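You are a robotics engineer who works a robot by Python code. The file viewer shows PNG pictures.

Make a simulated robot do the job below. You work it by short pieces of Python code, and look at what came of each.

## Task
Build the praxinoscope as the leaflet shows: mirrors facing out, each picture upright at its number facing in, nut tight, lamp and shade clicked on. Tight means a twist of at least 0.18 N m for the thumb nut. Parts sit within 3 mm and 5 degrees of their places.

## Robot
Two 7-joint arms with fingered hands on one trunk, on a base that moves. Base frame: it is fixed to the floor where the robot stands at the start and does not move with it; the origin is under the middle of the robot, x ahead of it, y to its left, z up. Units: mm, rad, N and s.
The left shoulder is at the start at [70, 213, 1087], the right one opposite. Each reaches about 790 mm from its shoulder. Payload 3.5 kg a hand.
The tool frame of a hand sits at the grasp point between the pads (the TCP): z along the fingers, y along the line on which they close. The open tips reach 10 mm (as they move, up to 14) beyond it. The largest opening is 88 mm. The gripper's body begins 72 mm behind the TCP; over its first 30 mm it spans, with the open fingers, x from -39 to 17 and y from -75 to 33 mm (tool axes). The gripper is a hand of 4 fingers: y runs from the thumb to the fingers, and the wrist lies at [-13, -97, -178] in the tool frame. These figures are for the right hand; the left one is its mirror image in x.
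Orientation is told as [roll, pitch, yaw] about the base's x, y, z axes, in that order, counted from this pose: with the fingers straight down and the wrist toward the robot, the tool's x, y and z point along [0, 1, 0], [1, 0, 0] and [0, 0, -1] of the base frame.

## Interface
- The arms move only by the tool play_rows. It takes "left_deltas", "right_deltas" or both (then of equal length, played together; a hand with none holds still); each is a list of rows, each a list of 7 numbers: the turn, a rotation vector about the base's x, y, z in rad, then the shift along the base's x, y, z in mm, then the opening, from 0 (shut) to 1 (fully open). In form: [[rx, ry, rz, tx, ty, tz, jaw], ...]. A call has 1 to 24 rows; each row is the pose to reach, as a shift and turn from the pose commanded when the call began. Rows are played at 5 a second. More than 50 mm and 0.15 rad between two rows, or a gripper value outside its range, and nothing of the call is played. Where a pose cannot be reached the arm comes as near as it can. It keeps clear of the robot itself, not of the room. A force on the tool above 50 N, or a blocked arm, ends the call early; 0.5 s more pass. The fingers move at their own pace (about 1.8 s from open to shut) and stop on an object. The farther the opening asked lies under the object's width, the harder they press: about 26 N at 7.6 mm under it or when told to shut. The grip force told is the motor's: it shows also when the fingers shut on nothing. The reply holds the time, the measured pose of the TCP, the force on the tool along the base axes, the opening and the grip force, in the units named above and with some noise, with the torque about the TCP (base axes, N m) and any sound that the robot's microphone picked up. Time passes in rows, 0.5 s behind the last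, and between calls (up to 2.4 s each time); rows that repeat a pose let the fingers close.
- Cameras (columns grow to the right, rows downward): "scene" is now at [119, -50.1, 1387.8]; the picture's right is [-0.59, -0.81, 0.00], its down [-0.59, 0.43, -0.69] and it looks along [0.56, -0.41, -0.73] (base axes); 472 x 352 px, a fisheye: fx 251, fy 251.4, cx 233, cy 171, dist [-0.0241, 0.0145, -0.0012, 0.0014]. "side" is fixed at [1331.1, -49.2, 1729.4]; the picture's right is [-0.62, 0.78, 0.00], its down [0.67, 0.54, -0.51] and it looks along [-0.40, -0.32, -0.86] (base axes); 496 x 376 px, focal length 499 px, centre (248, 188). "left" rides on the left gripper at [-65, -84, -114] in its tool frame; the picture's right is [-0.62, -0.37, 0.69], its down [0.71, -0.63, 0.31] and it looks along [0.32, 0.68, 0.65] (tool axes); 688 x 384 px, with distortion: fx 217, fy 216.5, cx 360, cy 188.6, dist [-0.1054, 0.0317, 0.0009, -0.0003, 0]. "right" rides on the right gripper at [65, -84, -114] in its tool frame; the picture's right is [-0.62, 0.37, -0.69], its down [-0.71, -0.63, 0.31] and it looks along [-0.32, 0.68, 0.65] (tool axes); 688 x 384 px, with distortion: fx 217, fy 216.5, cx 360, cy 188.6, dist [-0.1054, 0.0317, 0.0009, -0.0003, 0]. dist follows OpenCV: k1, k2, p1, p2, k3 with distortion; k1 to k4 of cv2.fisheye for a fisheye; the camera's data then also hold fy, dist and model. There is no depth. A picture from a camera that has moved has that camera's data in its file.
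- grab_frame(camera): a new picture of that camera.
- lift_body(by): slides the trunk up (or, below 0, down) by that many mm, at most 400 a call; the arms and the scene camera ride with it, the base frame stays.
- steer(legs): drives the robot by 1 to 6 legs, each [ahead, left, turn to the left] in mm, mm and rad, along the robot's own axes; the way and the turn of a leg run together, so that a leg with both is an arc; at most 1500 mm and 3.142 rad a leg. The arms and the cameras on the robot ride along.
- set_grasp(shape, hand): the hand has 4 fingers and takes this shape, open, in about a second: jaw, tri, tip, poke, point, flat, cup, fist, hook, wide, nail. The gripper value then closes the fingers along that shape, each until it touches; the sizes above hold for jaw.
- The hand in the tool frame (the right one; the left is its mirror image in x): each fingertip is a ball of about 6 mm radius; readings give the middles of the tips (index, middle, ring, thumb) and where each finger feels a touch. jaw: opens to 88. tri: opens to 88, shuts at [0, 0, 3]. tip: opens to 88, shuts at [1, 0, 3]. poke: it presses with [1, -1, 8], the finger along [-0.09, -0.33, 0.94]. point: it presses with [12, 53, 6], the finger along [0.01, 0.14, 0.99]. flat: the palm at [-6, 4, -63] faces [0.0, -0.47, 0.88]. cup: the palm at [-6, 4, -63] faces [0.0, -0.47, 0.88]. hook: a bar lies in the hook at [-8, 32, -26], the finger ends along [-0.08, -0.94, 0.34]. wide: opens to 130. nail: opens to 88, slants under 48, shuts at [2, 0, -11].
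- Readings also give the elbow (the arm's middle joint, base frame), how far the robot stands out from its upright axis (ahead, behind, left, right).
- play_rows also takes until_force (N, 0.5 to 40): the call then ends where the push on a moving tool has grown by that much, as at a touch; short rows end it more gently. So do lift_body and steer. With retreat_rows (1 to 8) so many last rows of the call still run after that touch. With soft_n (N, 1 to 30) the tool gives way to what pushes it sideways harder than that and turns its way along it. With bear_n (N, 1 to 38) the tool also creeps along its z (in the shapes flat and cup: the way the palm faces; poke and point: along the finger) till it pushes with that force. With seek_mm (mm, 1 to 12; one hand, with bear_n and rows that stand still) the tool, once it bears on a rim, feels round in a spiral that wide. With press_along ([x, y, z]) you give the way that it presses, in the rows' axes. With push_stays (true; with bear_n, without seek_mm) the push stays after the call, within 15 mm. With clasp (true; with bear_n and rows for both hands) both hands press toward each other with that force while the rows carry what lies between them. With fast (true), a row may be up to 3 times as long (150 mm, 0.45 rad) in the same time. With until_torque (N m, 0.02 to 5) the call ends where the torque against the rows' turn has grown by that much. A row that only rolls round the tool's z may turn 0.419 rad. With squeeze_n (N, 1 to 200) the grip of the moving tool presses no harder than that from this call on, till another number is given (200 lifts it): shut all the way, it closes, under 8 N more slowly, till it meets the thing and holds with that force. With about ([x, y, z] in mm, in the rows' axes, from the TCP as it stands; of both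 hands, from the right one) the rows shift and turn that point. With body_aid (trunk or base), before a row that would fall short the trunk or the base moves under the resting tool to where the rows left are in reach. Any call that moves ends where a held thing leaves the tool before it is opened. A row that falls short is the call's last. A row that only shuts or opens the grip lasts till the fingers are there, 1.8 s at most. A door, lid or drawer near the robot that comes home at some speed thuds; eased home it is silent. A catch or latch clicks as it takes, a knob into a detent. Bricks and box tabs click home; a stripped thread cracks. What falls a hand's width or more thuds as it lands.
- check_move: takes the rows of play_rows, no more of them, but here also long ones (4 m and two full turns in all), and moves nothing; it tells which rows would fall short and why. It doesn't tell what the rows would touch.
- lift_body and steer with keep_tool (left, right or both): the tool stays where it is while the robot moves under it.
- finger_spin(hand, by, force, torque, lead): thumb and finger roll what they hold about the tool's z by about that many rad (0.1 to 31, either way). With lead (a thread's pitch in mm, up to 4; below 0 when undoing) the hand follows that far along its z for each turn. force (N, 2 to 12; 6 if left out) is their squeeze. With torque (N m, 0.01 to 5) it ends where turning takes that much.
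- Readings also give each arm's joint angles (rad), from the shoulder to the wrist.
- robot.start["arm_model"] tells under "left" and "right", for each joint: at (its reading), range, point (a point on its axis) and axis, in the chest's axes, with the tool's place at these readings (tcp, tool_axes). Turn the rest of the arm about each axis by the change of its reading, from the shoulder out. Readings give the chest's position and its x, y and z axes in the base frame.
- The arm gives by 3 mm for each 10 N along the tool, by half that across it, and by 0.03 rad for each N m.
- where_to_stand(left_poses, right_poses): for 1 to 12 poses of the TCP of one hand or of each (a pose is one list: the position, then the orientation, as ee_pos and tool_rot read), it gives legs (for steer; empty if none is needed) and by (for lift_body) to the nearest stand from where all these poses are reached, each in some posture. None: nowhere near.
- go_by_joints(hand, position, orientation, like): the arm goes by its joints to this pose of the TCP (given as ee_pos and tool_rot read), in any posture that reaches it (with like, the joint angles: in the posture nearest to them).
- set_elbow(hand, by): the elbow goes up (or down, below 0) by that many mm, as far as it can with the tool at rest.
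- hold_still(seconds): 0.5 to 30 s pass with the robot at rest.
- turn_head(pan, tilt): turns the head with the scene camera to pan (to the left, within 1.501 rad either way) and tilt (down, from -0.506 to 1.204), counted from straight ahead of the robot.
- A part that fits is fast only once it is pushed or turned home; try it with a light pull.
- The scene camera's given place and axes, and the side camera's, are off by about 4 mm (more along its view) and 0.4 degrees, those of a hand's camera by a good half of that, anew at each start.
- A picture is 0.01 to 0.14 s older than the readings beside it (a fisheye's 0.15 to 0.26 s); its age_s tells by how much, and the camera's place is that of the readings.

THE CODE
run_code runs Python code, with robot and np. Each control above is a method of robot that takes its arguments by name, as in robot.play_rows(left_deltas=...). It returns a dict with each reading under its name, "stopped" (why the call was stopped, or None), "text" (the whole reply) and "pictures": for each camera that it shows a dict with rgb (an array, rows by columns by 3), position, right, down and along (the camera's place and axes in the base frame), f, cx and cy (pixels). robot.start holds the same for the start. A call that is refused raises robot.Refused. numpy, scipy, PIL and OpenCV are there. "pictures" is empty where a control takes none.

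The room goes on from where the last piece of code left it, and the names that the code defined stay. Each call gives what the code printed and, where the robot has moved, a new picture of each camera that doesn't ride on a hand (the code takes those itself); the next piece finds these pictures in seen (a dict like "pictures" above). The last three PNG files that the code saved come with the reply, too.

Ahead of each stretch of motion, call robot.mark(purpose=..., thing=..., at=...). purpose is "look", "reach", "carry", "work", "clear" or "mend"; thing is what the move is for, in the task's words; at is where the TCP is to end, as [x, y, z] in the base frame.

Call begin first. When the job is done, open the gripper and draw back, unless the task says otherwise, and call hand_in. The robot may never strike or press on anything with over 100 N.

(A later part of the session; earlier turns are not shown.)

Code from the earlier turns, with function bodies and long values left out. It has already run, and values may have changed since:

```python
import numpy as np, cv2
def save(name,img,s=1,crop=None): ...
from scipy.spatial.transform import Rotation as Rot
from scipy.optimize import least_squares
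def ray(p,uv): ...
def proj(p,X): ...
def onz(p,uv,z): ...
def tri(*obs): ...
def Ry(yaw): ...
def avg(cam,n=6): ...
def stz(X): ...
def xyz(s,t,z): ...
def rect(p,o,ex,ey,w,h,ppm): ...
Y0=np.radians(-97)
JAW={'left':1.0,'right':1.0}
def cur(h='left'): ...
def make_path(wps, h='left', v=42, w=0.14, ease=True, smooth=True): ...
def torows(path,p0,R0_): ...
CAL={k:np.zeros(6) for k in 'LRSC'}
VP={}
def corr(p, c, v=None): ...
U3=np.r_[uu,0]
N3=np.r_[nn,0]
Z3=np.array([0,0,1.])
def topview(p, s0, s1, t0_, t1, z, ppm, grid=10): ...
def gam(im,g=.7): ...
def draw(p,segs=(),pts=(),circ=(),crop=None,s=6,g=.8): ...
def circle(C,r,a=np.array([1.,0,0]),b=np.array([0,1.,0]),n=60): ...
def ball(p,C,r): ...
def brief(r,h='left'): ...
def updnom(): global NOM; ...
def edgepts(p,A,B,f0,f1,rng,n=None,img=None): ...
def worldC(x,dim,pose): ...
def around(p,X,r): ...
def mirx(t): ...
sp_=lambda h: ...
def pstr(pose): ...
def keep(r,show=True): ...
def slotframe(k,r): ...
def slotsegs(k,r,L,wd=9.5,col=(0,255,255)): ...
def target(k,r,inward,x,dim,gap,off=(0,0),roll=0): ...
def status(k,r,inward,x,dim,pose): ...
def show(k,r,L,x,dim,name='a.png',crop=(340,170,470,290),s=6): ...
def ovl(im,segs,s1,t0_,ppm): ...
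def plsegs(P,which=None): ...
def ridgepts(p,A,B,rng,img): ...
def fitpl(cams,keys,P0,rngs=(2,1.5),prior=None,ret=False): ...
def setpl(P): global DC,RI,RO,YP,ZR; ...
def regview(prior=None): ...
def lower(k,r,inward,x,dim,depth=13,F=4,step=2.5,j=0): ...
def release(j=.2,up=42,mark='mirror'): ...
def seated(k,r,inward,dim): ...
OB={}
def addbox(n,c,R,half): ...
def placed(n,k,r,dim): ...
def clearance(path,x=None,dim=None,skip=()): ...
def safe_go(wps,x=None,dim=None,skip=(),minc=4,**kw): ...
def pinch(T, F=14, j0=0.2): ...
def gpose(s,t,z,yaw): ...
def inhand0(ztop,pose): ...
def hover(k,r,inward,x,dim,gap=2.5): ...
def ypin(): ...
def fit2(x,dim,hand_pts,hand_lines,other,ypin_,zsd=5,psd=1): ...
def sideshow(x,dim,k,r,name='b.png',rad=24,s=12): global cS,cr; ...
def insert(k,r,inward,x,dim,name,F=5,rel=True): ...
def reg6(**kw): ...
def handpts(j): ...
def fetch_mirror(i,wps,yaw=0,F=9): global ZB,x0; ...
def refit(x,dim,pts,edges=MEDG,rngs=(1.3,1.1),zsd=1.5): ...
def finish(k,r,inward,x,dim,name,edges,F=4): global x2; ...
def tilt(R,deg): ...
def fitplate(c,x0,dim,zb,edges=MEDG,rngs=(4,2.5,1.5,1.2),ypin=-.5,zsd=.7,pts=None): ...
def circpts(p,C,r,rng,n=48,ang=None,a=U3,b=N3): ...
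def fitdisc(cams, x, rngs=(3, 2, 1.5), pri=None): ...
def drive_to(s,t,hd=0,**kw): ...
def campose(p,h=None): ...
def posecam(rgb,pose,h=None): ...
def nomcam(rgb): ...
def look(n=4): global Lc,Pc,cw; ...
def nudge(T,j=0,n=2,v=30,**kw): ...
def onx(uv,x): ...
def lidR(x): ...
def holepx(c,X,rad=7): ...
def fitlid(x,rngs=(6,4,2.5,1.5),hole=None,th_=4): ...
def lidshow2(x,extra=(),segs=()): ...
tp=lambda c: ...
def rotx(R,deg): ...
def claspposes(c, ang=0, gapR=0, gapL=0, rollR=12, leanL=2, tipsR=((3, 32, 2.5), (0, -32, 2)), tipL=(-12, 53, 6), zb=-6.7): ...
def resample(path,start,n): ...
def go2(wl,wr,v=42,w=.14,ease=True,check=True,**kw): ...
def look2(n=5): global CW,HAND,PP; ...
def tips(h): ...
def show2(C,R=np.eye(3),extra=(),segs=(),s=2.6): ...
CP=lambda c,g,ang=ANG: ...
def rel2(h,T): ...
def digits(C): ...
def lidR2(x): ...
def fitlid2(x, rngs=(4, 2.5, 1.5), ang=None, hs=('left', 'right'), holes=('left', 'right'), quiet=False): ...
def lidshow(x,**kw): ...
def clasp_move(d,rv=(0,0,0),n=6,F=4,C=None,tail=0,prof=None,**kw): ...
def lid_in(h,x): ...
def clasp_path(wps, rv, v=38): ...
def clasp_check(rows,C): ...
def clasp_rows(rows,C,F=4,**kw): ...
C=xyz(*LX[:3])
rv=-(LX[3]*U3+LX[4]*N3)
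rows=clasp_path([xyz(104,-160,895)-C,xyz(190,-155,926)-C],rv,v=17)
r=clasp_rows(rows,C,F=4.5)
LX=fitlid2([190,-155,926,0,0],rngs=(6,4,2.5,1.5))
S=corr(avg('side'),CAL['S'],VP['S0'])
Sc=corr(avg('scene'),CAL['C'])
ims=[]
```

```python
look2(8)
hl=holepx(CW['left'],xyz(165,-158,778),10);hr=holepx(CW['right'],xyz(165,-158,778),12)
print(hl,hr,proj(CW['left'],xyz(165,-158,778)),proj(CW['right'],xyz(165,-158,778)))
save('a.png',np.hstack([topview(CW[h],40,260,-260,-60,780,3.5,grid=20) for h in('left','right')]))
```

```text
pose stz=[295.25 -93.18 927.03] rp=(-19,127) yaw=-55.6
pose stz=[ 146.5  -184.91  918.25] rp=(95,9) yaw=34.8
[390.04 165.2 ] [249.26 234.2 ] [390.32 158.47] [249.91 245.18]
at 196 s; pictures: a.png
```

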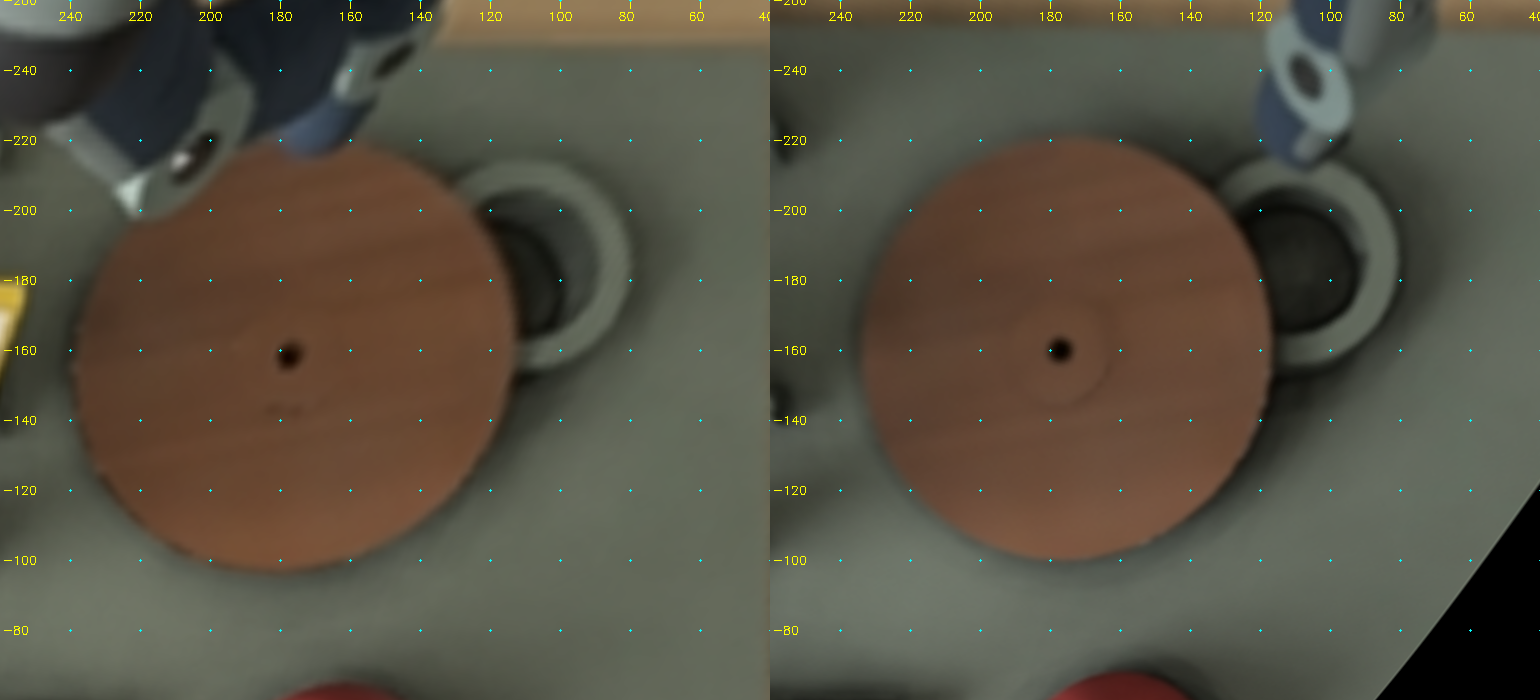

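```python
def fitlid3(x,cams,rngs=(4,2.5,1.5),th=4,mask=lambda i,t:True,holes=(0,1),show=True):
    x=np.array(x,float);r0=59.8
    for rng in rngs:
        R=lidR2(x);C=xyz(*x[:3]);a=R@U3;b=R@N3;n=R@Z3;E=[]
        for i,c in enumerate(cams):
            for td in np.arange(0,360,6.):
                if not mask(i,td):continue
                t=np.radians(td);rad=np.cos(t)*a+np.sin(t)*b;near=(c['position']-(C+r0*rad))@rad>0
                e=circpts(c,C-th*n*near,r0,rng,ang=[t],a=a,b=b)
                if len(e):E.append((c,float(th*near),np.reshape(ray(c,e),3)))
        HP={i:holepx(cams[i],C,5) for i in holes}
        def f(x):
            R=lidR2(x);C=xyz(*x[:3]);n=R@Z3;r=[]
            for c,dz,d in E:
                Cc=C-dz*n;l=((Cc-c['position'])@n)/(d@n);P=c['position']+d*l;rad=(P-Cc)/np.linalg.norm(P-Cc);tg=np.cross(n,rad)
                m=np.cross(tg,d);m/=np.linalg.norm(m)
                r.append((np.linalg.norm(P-Cc)-r0)*abs(m@rad)/l*c['f'])
            r=np.array(r)/.4
            return np.r_[np.sign(r)*np.sqrt(np.log1p(r*r)),np.concatenate([(proj(cams[i],C-.2*n)-HP[i])/.3 for i in holes]+[[]])]
        s=least_squares(f,x,x_scale=[1,1,1,.02,.02]);x=s.x
    print('lid',x[:3],'tilt about s,t',np.degrees(x[3:]),'med',np.median(np.abs(s.fun)).round(2),len(s.fun),'holes',s.fun[len(E):].round(1),'sd',np.sqrt(np.diag(np.linalg.inv(s.jac.T@s.jac)))*[1,1,1,57,57])
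    return x
def lidcirc(x,th=4):
    R=lidR2(x);C=xyz(*x[:3]);a=R@U3;b=R@N3;n=R@Z3
    return [circle(C,59.8,a,b),circle(C-th*n,59.8,a,b),circle(C,3.5,a,b)]
m=lambda i,t:not(i==0 and 260<t<330)
LX=fitlid3([177,-159,778,-.04,.11],[CW['left'],CW['right']],mask=m)
for h in CW:print(h,fitlid3(LX,[CW[h]],mask=(m if h=='left' else lambda i,t:True),holes=(0,))[:3])
RING=np.array([110.5,-184.5,780])
ims=[]
for h in('left','right'):
    c=CW[h];u_,v_=np.round(proj(c,xyz(155,-165,772))).astype(int)
    u_=int(np.clip(u_,75,608));v_=int(np.clip(v_,75,309))
    ims.append(draw(c,circ=lidcirc(LX)+[circle(xyz(*RING),30,U3,N3),circle(xyz(*RING),22,U3,N3),circle(xyz(*RING[:2],767.5),22,U3,N3)],crop=(u_-75,v_-75,u_+75,v_+75),s=5.3))
save('a.png',np.hstack(ims))
```

```text
lid [ 176.92 -159.98  778.88] tilt about s,t [-2.52  6.68] med 0.47 109 holes [-1.8  1.  -0.7  1.4] sd [0.11 0.12 0.24 0.37 0.34]
lid [ 176.46 -159.24  777.39] tilt about s,t [-2.49  8.32] med 0.3 51 holes [1.1 0.6] sd [0.47 0.46 0.99 0.59 0.71]
left [ 176.46 -159.24  777.39]
lid [ 176.98 -160.32  779.32] tilt about s,t [-1.65  6.48] med 0.1 58 holes [0.5 0.7] sd [0.14 0.16 0.51 0.56 0.62]
right [ 176.98 -160.32  779.32]
at 196 s; pictures: a.png
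```

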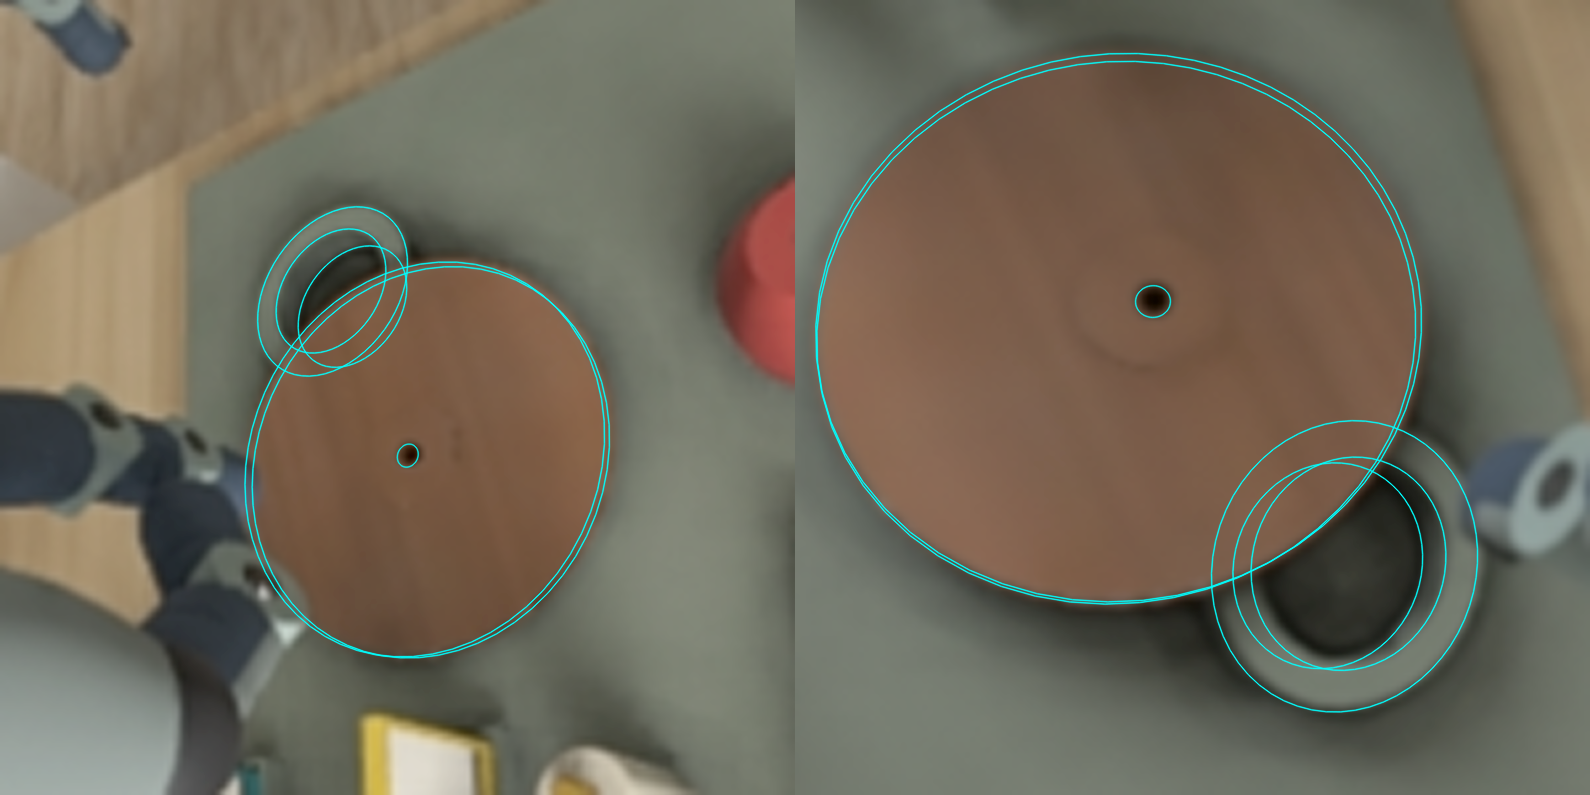

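```python
def dirv(a):return np.cos(np.radians(a))*U3+np.sin(np.radians(a))*N3
def Rsup(a,pitch,roll=0):
    # hand palm-up: tool z heads to table angle a, pitched down; y points down
    z=dirv(a)*np.cos(np.radians(pitch))-Z3*np.sin(np.radians(pitch));y=-Z3*np.cos(np.radians(pitch))-dirv(a)*np.sin(np.radians(pitch))
    R=np.stack([np.cross(y,z),y,z],1);return Rot.from_rotvec(dirv(a)*np.radians(roll)).as_matrix()@R
p,R=cur('right')
Rg=Rsup(330,28)
print(np.degrees(Rot.from_matrix(Rg@R.T).magnitude()))
def chkpath(h,wps):
    path=make_path(wps,h,v=45,w=.14,ease=False);sub=path if len(path)<=24 else [path[int(round(i))] for i in np.linspace(0,len(path)-1,24)]
    return len(path),robot.check_move(**{h+'_deltas':torows(sub,*cur(h))})['text']
print(chkpath('right',[(xyz(60,-120,860),Rsup(330,55),.3),(xyz(85,-135,778),Rg,.3)]))
print(chkpath('right',[(xyz(60,-120,860),Rsup(330,55),.3),(xyz(85,-135,778),Rg,.3),(xyz(85,-135,900),Rsup(330,0),.3),(xyz(746,-142,920),Rsup(330,0),.3),(xyz(746,-142,880),Rsup(330,0),.3)]))
print(robot.start['arm_model']['right'])
```

```text
155.60021091354952
(23, 'every row is in reach\nright fingertips at the last pose, as now bent (base frame): [[516.0, -302.0, 745.0], [504.0, -285.0, 800.0], [509.0, -271.0, 805.0], [542.0, -322.0, 811.0]]')
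(42, 'right hand would fall short: row 20, 21, 22, 23, 24 (row 20: the arm would meet the other arm; short by 85.0 mm and 0.0 rad; the last pose is in reach with the trunk moved by 50.0 mm; with body_aid the robot looks for a place from which the rows are in reach)\nright fingertips at the last pose, as now bent (base frame): [[1185.0, -400.0, 844.0], [1154.0, -369.0, 883.0], [1158.0, -354.0, 886.0], [1184.0, -399.0, 918.0]]')
{'at': [2.83564, 0.01396, -1.39801, 2.10696, -1.08472, -0.43546, -0.60545], 'range': [[-1.15192, 2.96706], [-0.40143, 2.56563], [-2.56563, 2.56563], [0.03491, 2.51327], [-1.46608, 1.46608], [-2.00713, 2.00713], [-3.00197, 3.00197]], 'point': [[67.3, -143.6, 0.6], [67.3, -211.1, 0.7], [93.7, -212.2, 85.2], [160.1, -243.2, 280.4], [166.5, -444.3, 183.2], [226.2, -461.7, 146.2], [259.4, -461.8, 102.5]], 'axis': [[0.0, -1.0, 0.0017], [0.9543, -0.0005, -0.2989], [0.2988, -0.0123, 0.9542], [0.9408, 0.1715, -0.2924], [-0.3386, 0.5139, -0.7882], [-0.4528, -0.8233, -0.3423], [0.6049, -0.0017, -0.7963]], 'slides': [False, False, False, False, False, False, False], 'tcp': [323.7, -449.5, -31.2], 'tool_axes': [[-0.0005, 1.0, -0.0025], [1.0, 0.0005, 0.0039], [0.0039, -0.0025, -1.0]]}
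at 196 s; pictures: scene, side
```

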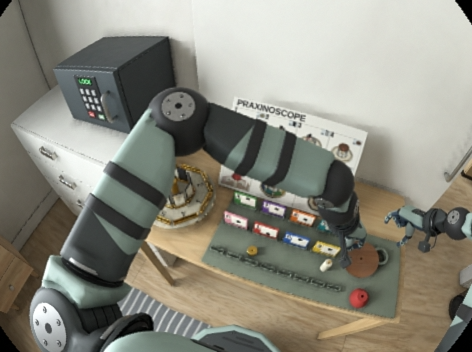

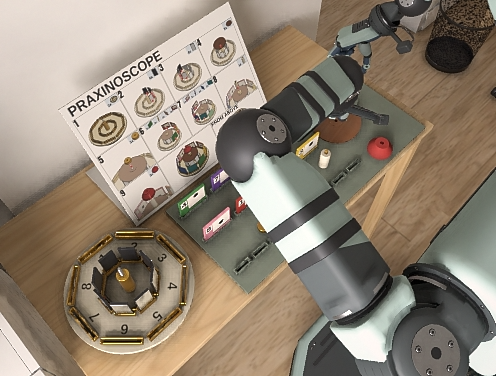

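```python
def profile(c,h='right',xs=8,y0=-70,y1=80,z0=-110,z1=20,ppm=6):
    p,R=PP[h];im=rect(c,p+R@[xs,y0,z0],R[:,1],R[:,2],y1-y0,z1-z0,ppm).copy();im=gam(im,.7)
    for y in range(y0,y1+1,10):
        cv2.putText(im,str(y),(int((y-y0)*ppm)-8,12),0,.4,(255,0,0),1)
        for z in range(z0,z1+1,10):cv2.circle(im,(int((y-y0)*ppm),int((z-z0)*ppm)),1,(0,255,255),-1)
    for z in range(z0,z1+1,10):cv2.putText(im,str(z),(0,int((z-z0)*ppm)+4),0,.4,(255,0,0),1)
    return im
print(PP['right'][1].T@(CW['left']['position']-PP['right'][0]))
save('a.png',np.hstack([profile(CW['left'],xs=6,ppm=5),profile(CW['right'],xs=6,ppm=5)]))
```

```text
[ 256.19  -53.09 -108.71]
at 196 s; pictures: a.png
```

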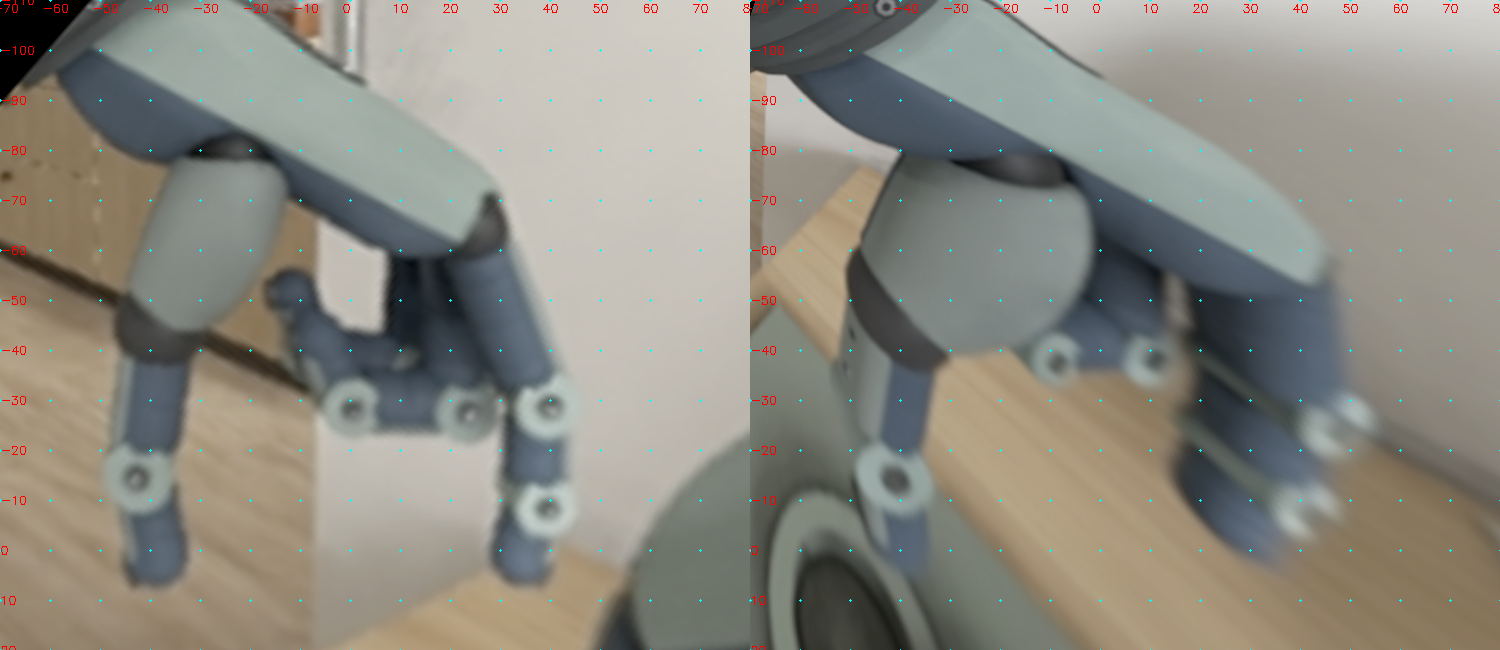

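```python
save('a.png',draw(CW['left'],s=2,pts=[xyz(-100,-130,970),xyz(-200,-100,970),xyz(-200,0,1200),xyz(0,0,765),xyz(0,-250,765)]))
S=corr(avg('side'),CAL['S'],VP['S0']);Sc=corr(avg('scene'),CAL['C'])
P_=[xyz(-100,-130,970),xyz(-200,-100,970),xyz(0,0,765),xyz(0,-250,765)]
save('b.png',np.hstack([draw(S,s=1.6,pts=P_)[:563],draw(Sc,s=1.6,pts=P_)[:563]]))
print(OB.keys())
```

```text
dict_keys(['p4', 'p7', 'p2', 'p5', 'p8', 'p1', 'p6', 'p3', 'screw', 'col', 'lamp', 'nut', 'shade', 'leaf', 'M3', 'M4', 'M2', 'M1', 'M8', 'dresser', 'safe', 'M7', 'M6', 'M5'])
at 196 s; pictures: a.png, b.png
```

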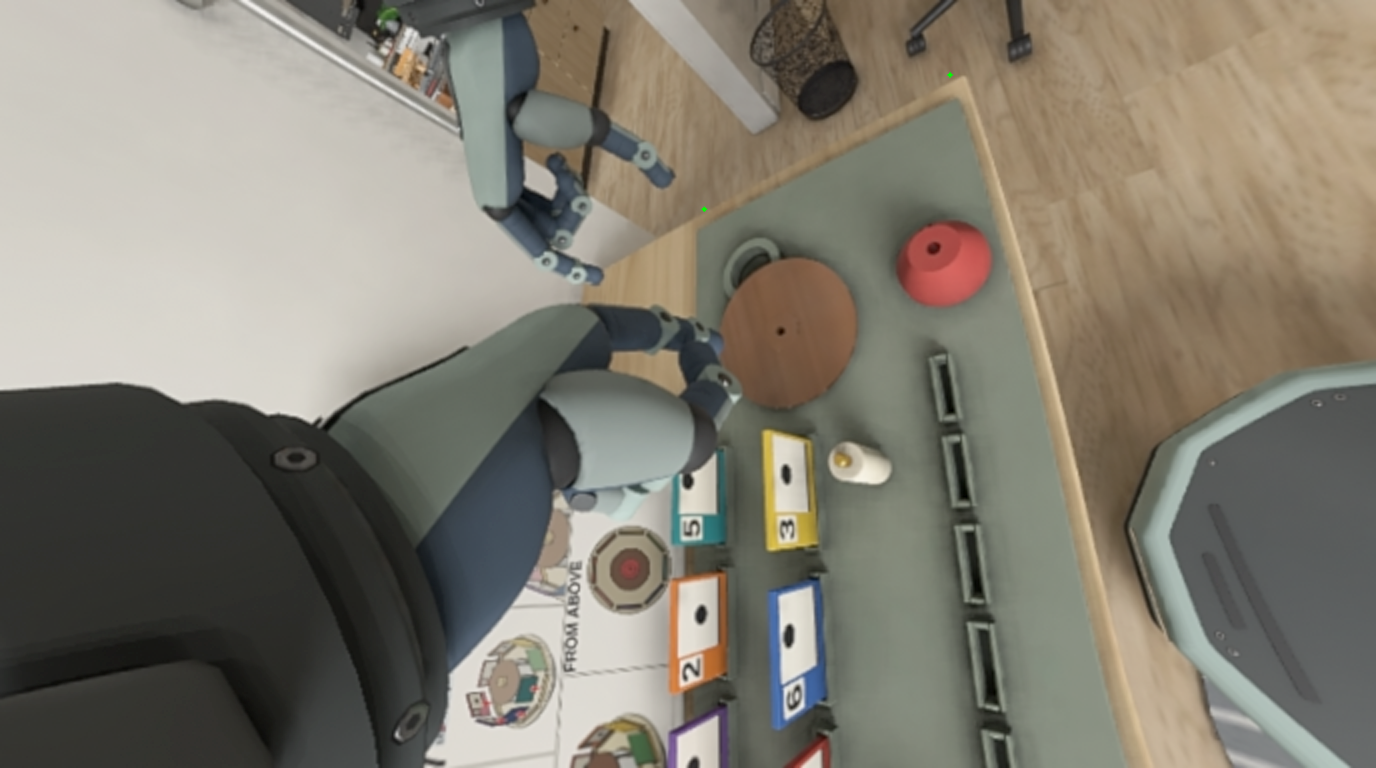

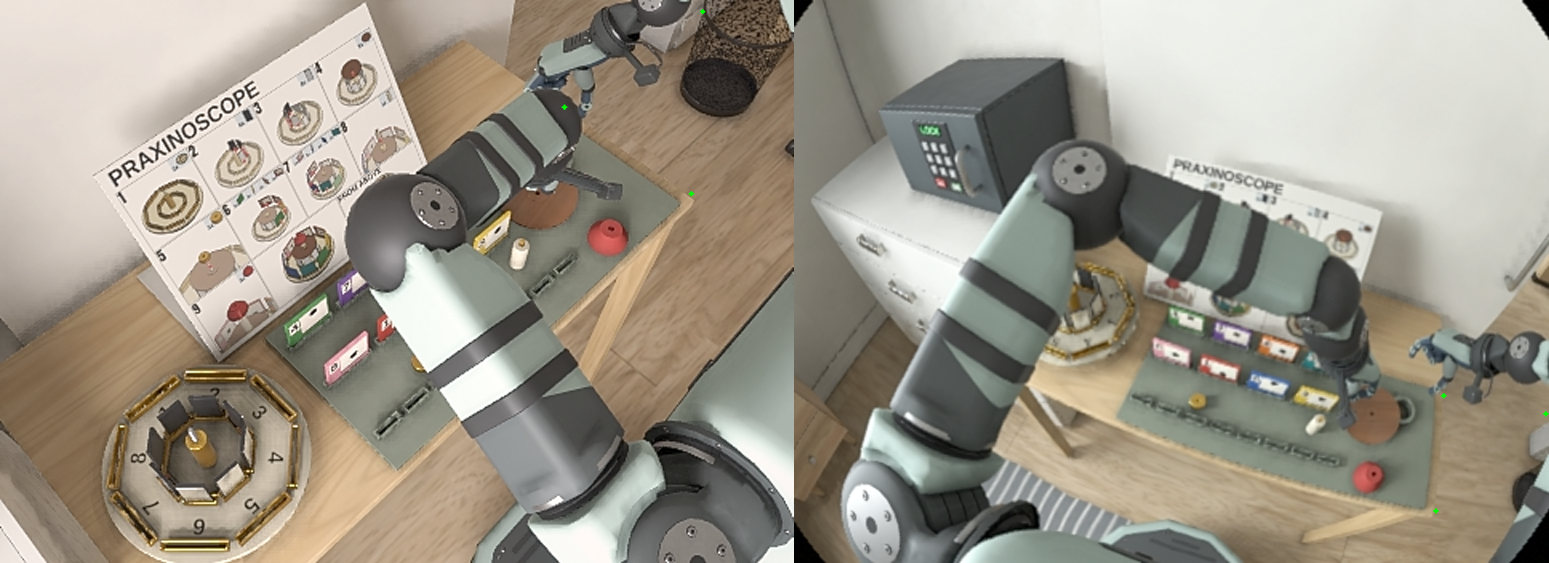

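```python
print('desk leg foot',stz(onz(CW['left'],np.array([380.,64]),0)),'basket',stz(onz(CW['left'],np.array([413.,45]),0)))
print('door handle',[ (stz(X),e) for X,e in [tri((CW['left'],np.array([230.,66])),(Sc,np.array([(1512-794)/1.6,280/1.6])))]])
for z in(700,900,1100):print(z,stz(onz(Sc,np.array([(1512-794)/1.6,280/1.6]),z)))
RL0=rotx(Ry(Y0+np.radians(-55)),0);TL=np.array([-11.5,52.7,0.])
H0=xyz(*LX[:3])
HEAD=345;DD=7
F_=xyz(*RING)+30*dirv(HEAD);th=np.arcsin(12/(59.8-30+DD));print(np.degrees(th))
RG=Rsup(HEAD,np.degrees(th));PG=F_-RG[:,2]*(59.8+30-DD-13)-RG[:,1]*2;print(stz(PG))
wl=[(H0+22*Z3-RL0@TL,RL0,1.)];wr=[(xyz(60,-170,880),Rsup(HEAD,50),.5),(PG-50*RG[:,2]+8*Z3,RG,.25)]
pl=make_path(wl,'left',42,.14);pr=make_path(wr,'right',42,.14);print(len(pl),len(pr))
n=24
pl=resample(pl,(*cur('left'),JAW['left']),n);pr=resample(pr,(*cur('right'),JAW['right']),n)
print(robot.check_move(left_deltas=torows(pl,*cur('left')),right_deltas=torows(pr,*cur('right')))['text'])
for a,b in zip(pl[::3]+[pl[-1]],pr[::3]+[pr[-1]]):
    print(stz(a[0]+a[1]@TL).round(),stz(b[0]).round(),stz(b[0]+b[1]@[-13,-97,-178]).round(),stz(b[0]+b[1]@[65,-84,-114]).round())
```

```text
desk leg foot [-1081.48  -626.88     0.  ] basket [-1068.62  -352.03     0.  ]
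door handle [(array([ -86.94, -440.02,  962.21]), [array([-0.8,  1.1]), array([0.5, 0.7])])]
700 [-377.03 -793.22  700.  ]
900 [-154.5  -525.77  900.  ]
1100 [  68.02 -258.32 1100.  ]
19.031440925115437
[  76.37 -175.36  804.65]
5 23
every row is in reach
left fingertips at the last pose, as now bent (base frame): [[615.0, -346.0, 801.0], [677.0, -336.0, 849.0], [684.0, -346.0, 854.0], [638.0, -331.0, 824.0]]
right fingertips at the last pose, as now bent (base frame): [[461.0, -329.0, 794.0], [438.0, -312.0, 845.0], [439.0, -297.0, 850.0], [483.0, -337.0, 865.0]]
[ 243. -116.  917.] [ 144. -185.  916.] [  67. -122. 1094.] [ 146.  -89. 1039.]
[ 236. -120.  906.] [ 130. -182.  910.] [  65. -116. 1091.] [ 155. -108. 1045.]
[ 226. -127.  887.] [ 116. -180.  904.] [  63. -115. 1090.] [ 154. -135. 1049.]
[ 214. -135.  866.] [ 102. -177.  898.] [  59. -119. 1088.] [ 140. -166. 1049.]
[ 202. -143.  846.] [  88. -175.  892.] [  52. -127. 1086.] [ 114. -196. 1044.]
[ 192. -150.  828.] [  74. -172.  886.] [  41. -137. 1083.] [  77. -219. 1035.]
[ 183. -156.  812.] [  59. -170.  878.] [  19. -145. 1075.] [  32. -229. 1019.]
[ 179. -158.  805.] [  38. -165.  842.] [ -70. -123. 1009.] [ -40. -211.  968.]
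[ 177. -160.  801.] [  31. -163.  829.] [ -98. -115.  979.] [ -64. -205.  946.]
at 196 s; pictures: scene, side
```

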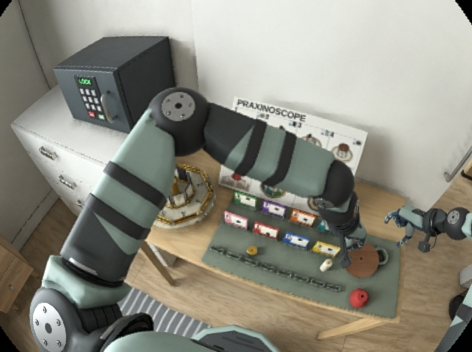

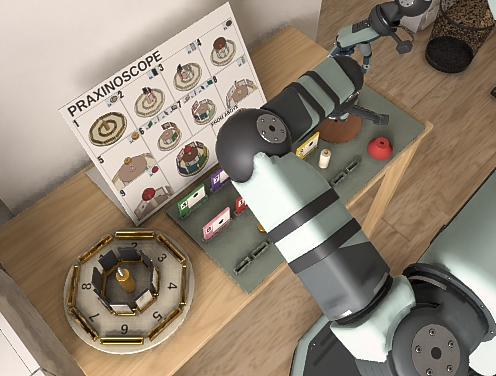

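```python
robot.mark(purpose='mend',thing='lid',at=wr[-1][0].tolist())
r=keep(robot.set_grasp(shape='tri',hand='right'),False);JAW['right']=1.0;print(r['right_fingertips'])
wr=[(xyz(55,-170,885),Rsup(HEAD,50),.5),(PG-50*RG[:,2]+8*Z3,RG,.25)]
wl=[(H0+20*Z3-RL0@TL,RL0,1.)]
r=go2(wl,wr,v=42,w=.142)
print(r['right_fingertips'],r['left_fingertips'],r['right_elbow'],r['right_joint angles'])
look2()
def both(C,circ=(),segs=(),pts=(),half=(150,130),s=2.6,name='a.png'):
    ims=[]
    for h in('left','right'):
        c=CW[h];u_,v_=np.round(proj(c,C)).astype(int);u_=int(np.clip(u_,half[0],688-half[0]));v_=int(np.clip(v_,half[1],384-half[1]))
        ims.append(draw(c,segs=segs,pts=pts,circ=list(circ)+[ball(c,t,6) for t in(tips('left')[0],tips('right')[0],tips('right')[1],tips('right')[3])],crop=(u_-half[0],v_-half[1],u_+half[0],v_+half[1]),s=s))
    save(name,np.hstack(ims))
RC=[circle(xyz(*RING),30,U3,N3)]
both(xyz(140,-170,785),lidcirc(LX)+RC)
```

```text
[[7.7, 49.0, 2.1], [-8.1, 46.7, 4.0], [-21.0, -6.8, -45.9], [0.4, -49.4, 1.4]]
t=202.0 stz=[ 226.99 -138.67  799.5 ] rp=(-3,9) yaw=-54.8 F=[0.0, 0.3, -0.6] T=[-0.01, -0.01, -0.01] w=0.1 g=0.1 zc=1146.8
t=202.0 stz=[  31.35 -164.2   829.2 ] rp=(2,1242) yaw=-104.7 F=[-0.6, -0.5, 0.3] T=[0.02, -0.02, -0.02] w=24.2 g=2.5 zc=1146.8
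[[7.3, 18.5, 3.2], [-6.4, 17.6, 3.1], [-21.2, -5.5, -47.8], [0.0, -18.6, 2.9]] [[-11.5, 52.9, 0.0], [8.1, -5.7, -47.8], [20.7, -7.7, -53.3], [-15.5, 26.0, -23.4]] [450.8, -102.8, 1193.3] [1.969, 0.852, -0.136, 1.262, -0.515, -0.822, 1.37]
pose stz=[ 227.33 -137.79  799.4 ] rp=(-3,8) yaw=-54.8
pose stz=[  31.26 -163.2   829.72] rp=(2,1243) yaw=-104.7
Traceback (most recent call last):
  File "code112", line 15, in <module>
    both(xyz(140,-170,785),lidcirc(LX)+RC)
    ~~~~^^^^^^^^^^^^^^^^^^^^^^^^^^^^^^^^^^
  File "code112", line 11, in both
    c=CW[h];u_,v_=np.round(proj(c,C)).astype(int);u_=int(np.clip(u_,half[0],688-half[0]));v_=int(np.clip(v_,half[1],384-half[1]))
                           ~~~~^^^^^
  File "code2", line 20, in proj
    Xc=(X.reshape(-1,3)-p['position'])@RC(p).T
                                       ~~^^^
TypeError: 'list' object is not callable
at 202 s; pictures: scene, side
```

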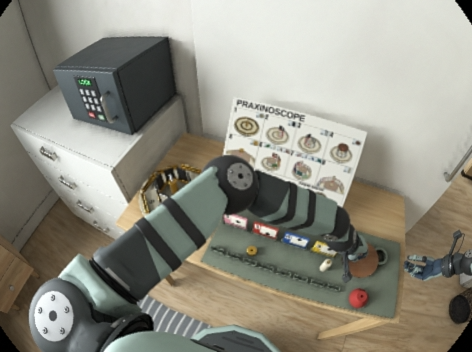

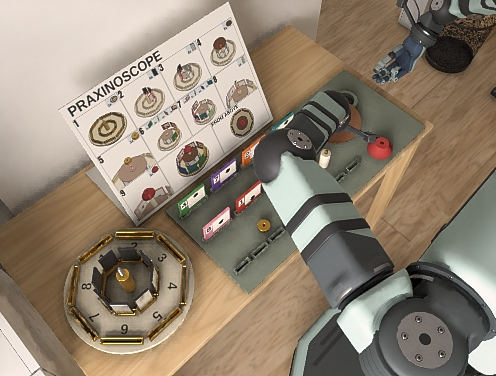

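```python
import linecache,types,re
L2=linecache.getlines('code2');print([l for l in L2 if 'def RC' in l])
exec([l for l in L2 if 'def RC' in l][0])
used={}
def names(co):
    s=set(co.co_names)
    for k in co.co_consts:
        if isinstance(k,types.CodeType):s|=names(k)
    return s
for k_,f in list(globals().items()):
    if isinstance(f,types.FunctionType) and f.__code__.co_filename.startswith('code'):
        for nm in names(f.__code__):
            if nm in globals() and not isinstance(globals()[nm],(types.FunctionType,types.ModuleType,type)):used.setdefault(nm,[]).append(k_)
print({k:(v[:3]) for k,v in used.items()})
RINGC=[circle(xyz(*RING),30,U3,N3)]
both(xyz(140,-170,785),lidcirc(LX)+RINGC)
print(stz(tips('left')[0]))
```

```text
['def RC(p):\n']
Traceback (most recent call last):
  File "code113", line 3, in <module>
    exec([l for l in L2 if 'def RC' in l][0])
    ~~~~^^^^^^^^^^^^^^^^^^^^^^^^^^^^^^^^^^^^^
  File "<string>", line 1
    def RC(p):
              ^
IndentationError: expected an indented block after function definition on line 1
at 202 s; pictures: none, as the robot has not moved
```

```python
i=[i for i,l in enumerate(L2) if 'def RC' in l][0];j=i+1
while L2[j].startswith(' '):j+=1
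print(''.join(L2[i:j]));exec(''.join(L2[i:j]))
used={}
def names(co):
    s=set(co.co_names)
    for k in co.co_consts:
        if isinstance(k,types.CodeType):s|=names(k)
    return s
for k_,f in list(globals().items()):
    if isinstance(f,types.FunctionType) and f.__code__.co_filename.startswith('code'):
        for nm in names(f.__code__):
            if nm in globals() and not isinstance(globals()[nm],(types.FunctionType,types.ModuleType,type)):used.setdefault(nm,[]).append(k_)
print({k:(v[:3]) for k,v in used.items()})
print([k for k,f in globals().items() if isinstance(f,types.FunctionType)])
RINGC=[circle(xyz(*RING),30,U3,N3)]
both(xyz(140,-170,785),lidcirc(LX)+RINGC)
print(stz(tips('left')[0]))
```

```text
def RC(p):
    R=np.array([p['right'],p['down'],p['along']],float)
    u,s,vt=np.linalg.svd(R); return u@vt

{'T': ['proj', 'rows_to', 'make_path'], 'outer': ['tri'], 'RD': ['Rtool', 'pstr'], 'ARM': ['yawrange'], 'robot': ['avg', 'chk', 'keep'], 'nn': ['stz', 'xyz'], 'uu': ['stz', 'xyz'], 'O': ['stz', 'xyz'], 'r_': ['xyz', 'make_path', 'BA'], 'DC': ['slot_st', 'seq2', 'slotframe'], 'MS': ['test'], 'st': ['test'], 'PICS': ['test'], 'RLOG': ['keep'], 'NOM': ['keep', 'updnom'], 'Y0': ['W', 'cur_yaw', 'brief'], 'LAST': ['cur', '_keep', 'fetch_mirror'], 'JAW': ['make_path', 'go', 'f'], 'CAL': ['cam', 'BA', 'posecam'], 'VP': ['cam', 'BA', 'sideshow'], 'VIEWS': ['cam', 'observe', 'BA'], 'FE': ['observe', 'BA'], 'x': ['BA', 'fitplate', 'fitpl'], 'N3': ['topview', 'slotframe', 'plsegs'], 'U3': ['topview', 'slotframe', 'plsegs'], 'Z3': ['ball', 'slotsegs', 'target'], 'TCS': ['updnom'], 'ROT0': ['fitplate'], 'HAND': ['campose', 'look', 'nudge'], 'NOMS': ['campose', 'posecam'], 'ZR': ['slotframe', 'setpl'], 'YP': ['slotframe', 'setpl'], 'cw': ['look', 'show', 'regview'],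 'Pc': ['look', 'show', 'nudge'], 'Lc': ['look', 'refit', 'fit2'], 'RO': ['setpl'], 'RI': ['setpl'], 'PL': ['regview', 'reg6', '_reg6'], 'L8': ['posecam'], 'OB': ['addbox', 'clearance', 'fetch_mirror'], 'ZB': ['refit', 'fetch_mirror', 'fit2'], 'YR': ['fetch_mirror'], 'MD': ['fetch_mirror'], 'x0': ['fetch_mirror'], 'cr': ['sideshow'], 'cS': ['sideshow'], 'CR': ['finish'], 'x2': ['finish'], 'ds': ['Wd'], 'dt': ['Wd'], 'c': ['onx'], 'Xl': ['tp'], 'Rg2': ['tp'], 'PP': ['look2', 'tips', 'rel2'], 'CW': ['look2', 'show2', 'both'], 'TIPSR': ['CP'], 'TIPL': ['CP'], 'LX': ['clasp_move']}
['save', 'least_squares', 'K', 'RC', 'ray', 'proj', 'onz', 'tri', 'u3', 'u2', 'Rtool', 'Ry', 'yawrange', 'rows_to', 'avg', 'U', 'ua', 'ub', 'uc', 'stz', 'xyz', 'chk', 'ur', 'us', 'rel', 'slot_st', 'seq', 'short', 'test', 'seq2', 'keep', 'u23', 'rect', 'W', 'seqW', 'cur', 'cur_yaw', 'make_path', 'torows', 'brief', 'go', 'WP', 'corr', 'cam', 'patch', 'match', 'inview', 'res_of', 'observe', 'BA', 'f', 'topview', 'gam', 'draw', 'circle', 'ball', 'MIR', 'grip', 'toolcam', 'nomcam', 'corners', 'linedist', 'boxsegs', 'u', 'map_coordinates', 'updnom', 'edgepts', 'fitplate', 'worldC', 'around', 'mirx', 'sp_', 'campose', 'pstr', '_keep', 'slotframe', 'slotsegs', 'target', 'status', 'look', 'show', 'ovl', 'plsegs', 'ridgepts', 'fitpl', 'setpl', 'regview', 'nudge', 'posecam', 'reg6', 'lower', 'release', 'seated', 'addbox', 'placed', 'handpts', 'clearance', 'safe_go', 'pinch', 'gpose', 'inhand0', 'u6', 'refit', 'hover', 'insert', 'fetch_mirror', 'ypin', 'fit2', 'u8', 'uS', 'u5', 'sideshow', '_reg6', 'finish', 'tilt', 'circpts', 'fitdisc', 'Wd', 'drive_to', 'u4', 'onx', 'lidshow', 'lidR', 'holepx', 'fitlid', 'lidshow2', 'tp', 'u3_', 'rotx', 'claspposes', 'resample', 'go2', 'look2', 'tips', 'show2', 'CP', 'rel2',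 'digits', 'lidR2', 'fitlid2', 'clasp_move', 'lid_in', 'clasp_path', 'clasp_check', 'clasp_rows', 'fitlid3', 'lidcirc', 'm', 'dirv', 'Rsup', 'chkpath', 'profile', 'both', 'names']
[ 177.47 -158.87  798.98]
at 202 s; pictures: a.png
```

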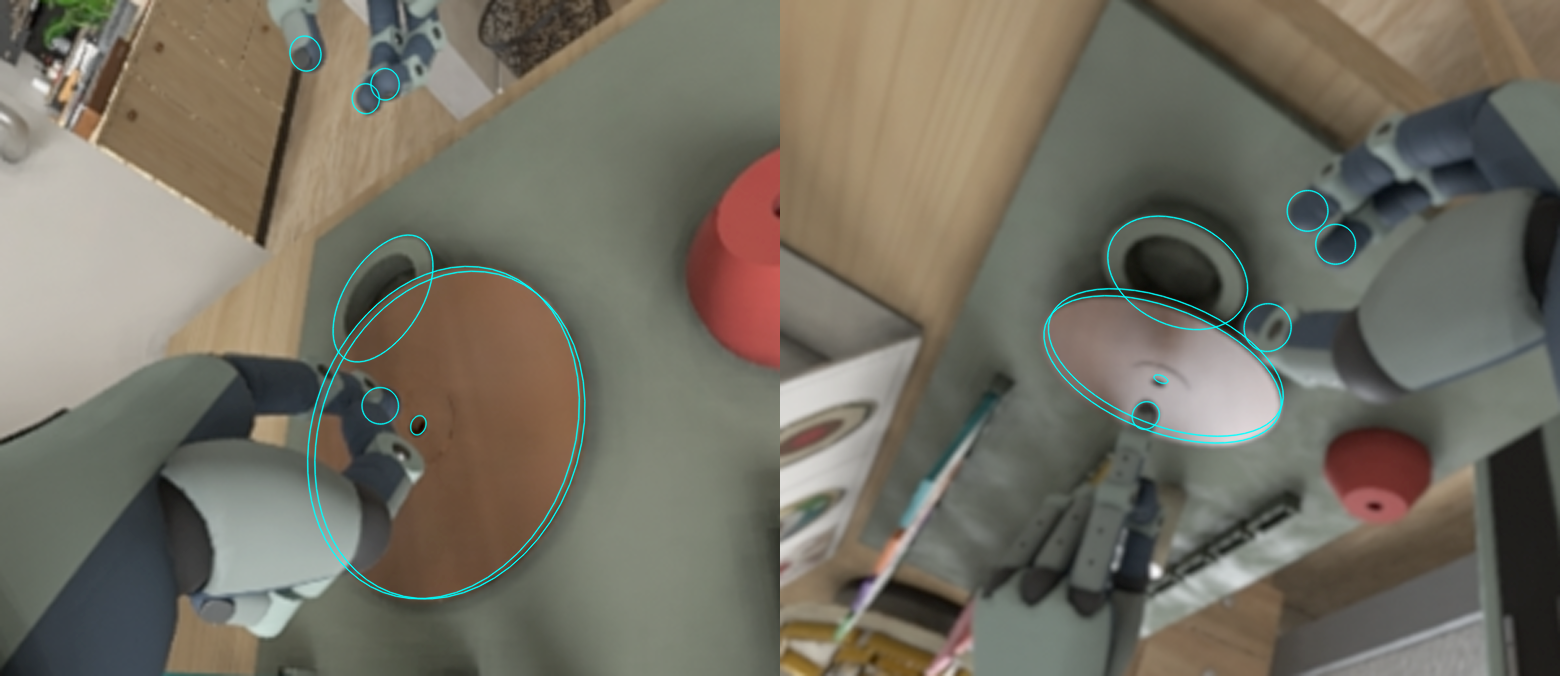

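```python
tgt=xyz(177.5,-159.7,781.5);d=tgt-tips('left')[0]
robot.mark(purpose='mend',thing='lid',at=(cur('left')[0]+d).tolist())
rows=[[0,0,0,*map(float,[d[0]*min(1,(i+1)/2),d[1]*min(1,(i+1)/2),z]),1.0] for i,z in enumerate([-4,-8,-11,-13,-14.5,-15.5,-16.5,-17.5,-18.5])]
r=keep(robot.play_rows(left_deltas=rows,until_force=2),False);brief(r,'left');print(r['stopped'],r['left_fingertips'][0])
look2();print(stz(tips('left')[0]))
both(xyz(140,-170,785),lidcirc(LX)+RINGC,half=(100,90),s=3.9)
```

```text
STOPPED: stopped in row 7 (left hand): the force on the tool changed by as much as was asked; the commanded pose now lies on the row's line, as far along as the tool got
t=203.8 stz=[ 226.89 -139.49  783.9 ] rp=(-4,5) yaw=-54.7 F=[0.1, 0.5, 0.5] T=[-0.01, 0.01, 0.02] w=80.4 g=0.0 zc=1146.7
   > stopped in row 7 (left hand): the force on the tool changed by as much as was asked; the commanded pose now lies on the row's line, as far along as the tool got
stopped in row 7 (left hand): the force on the tool changed by as much as was asked; the commanded pose now lies on the row's line, as far along as the tool got [-12.2, 52.7, -1.3]
pose stz=[ 226.83 -138.65  784.89] rp=(-4,5) yaw=-54.7
pose stz=[  31.16 -163.41  829.6 ] rp=(4,1243) yaw=-104.7
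[ 176.78 -159.18  785.98]
at 204 s; pictures: scene, side, a.png
```

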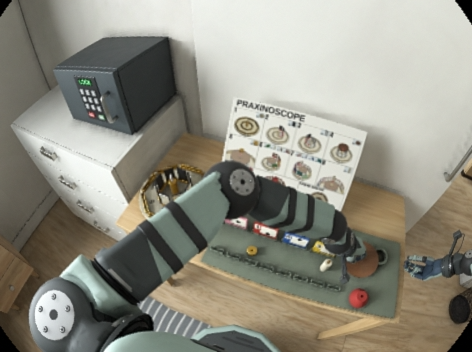

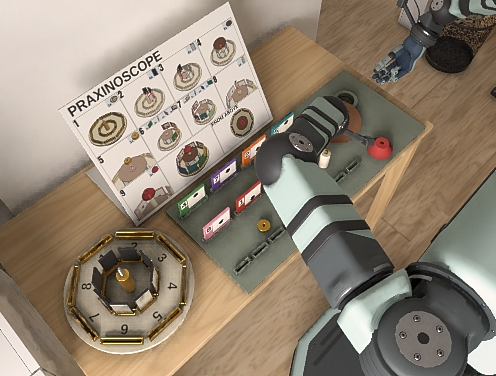

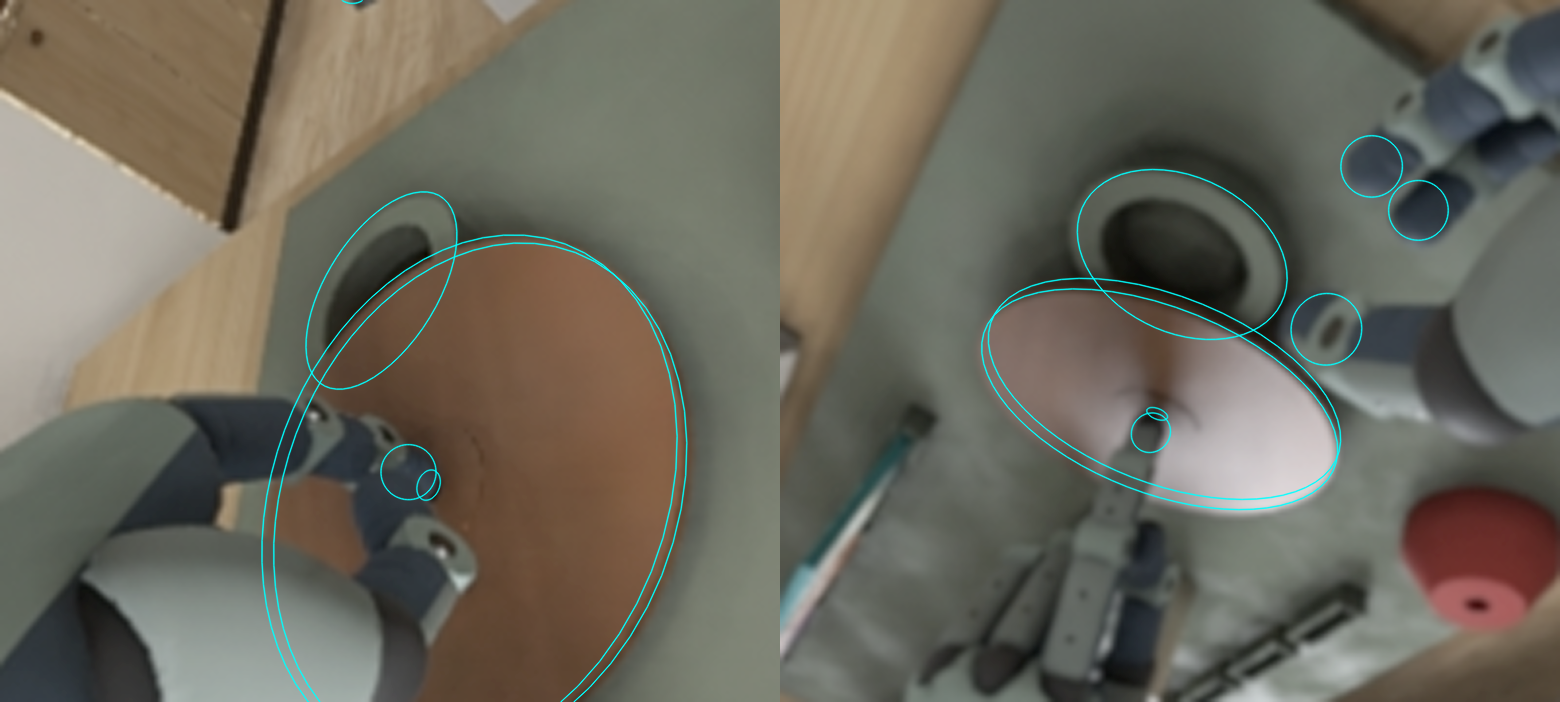

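```python
A_=LX[:2].copy();B_=RING[:2]+DD*np.array([np.cos(np.radians(HEAD)),np.sin(np.radians(HEAD))])
zf=lambda q:772+12*59.8/(29.8+max(30,np.linalg.norm(q-RING[:2])))
fs=np.r_[0,0,(1-np.cos(np.pi*np.arange(1,17)/16))/2*.5+np.arange(1,17)/16*.5]
rows=[]
for f_ in fs:
    q=A_+f_*(B_-A_);rows.append([0,0,0,*map(float,xyz(*q,zf(q))-xyz(*A_,zf(A_))),1.0])
robot.mark(purpose='mend',thing='lid',at=(cur('left')[0]+rows[-1][3:6]).tolist())
r=keep(robot.play_rows(left_deltas=rows,bear_n=2.5,press_along=[0,0,-1]),False);brief(r,'left');print(r['stopped'],r['left_fingertips'][0])
look2();print(stz(tips('left')[0]))
LX2=np.array([*B_,784,0,0])
both(xyz(110,-180,785),lidcirc(LX2)+RINGC,half=(100,100),s=3.9)
```

```text
t=207.2 stz=[ 179.25 -160.15  787.4 ] rp=(2,2) yaw=-54.8 F=[-0.2, -0.3, 2.2] T=[-0.01, 0.17, -0.04] w=0.0 g=0.1 zc=1146.3
   > left_touch: [[-12.4, 53.4, 3.1], -, -, -]
   > left hand out of reach, approached as far as the arm can: row 15 (row 15: the arm would meet the robot's body; short by 3.0 mm and 0.0 rad)
None [-13.1, 53.4, -0.9]
pose stz=[ 178.28 -160.33  787.  ] rp=(3,2) yaw=-54.7
pose stz=[  31.39 -163.1   830.06] rp=(6,1243) yaw=-104.6
[ 127.11 -180.46  787.77]
at 207 s; pictures: scene, side, a.png
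```

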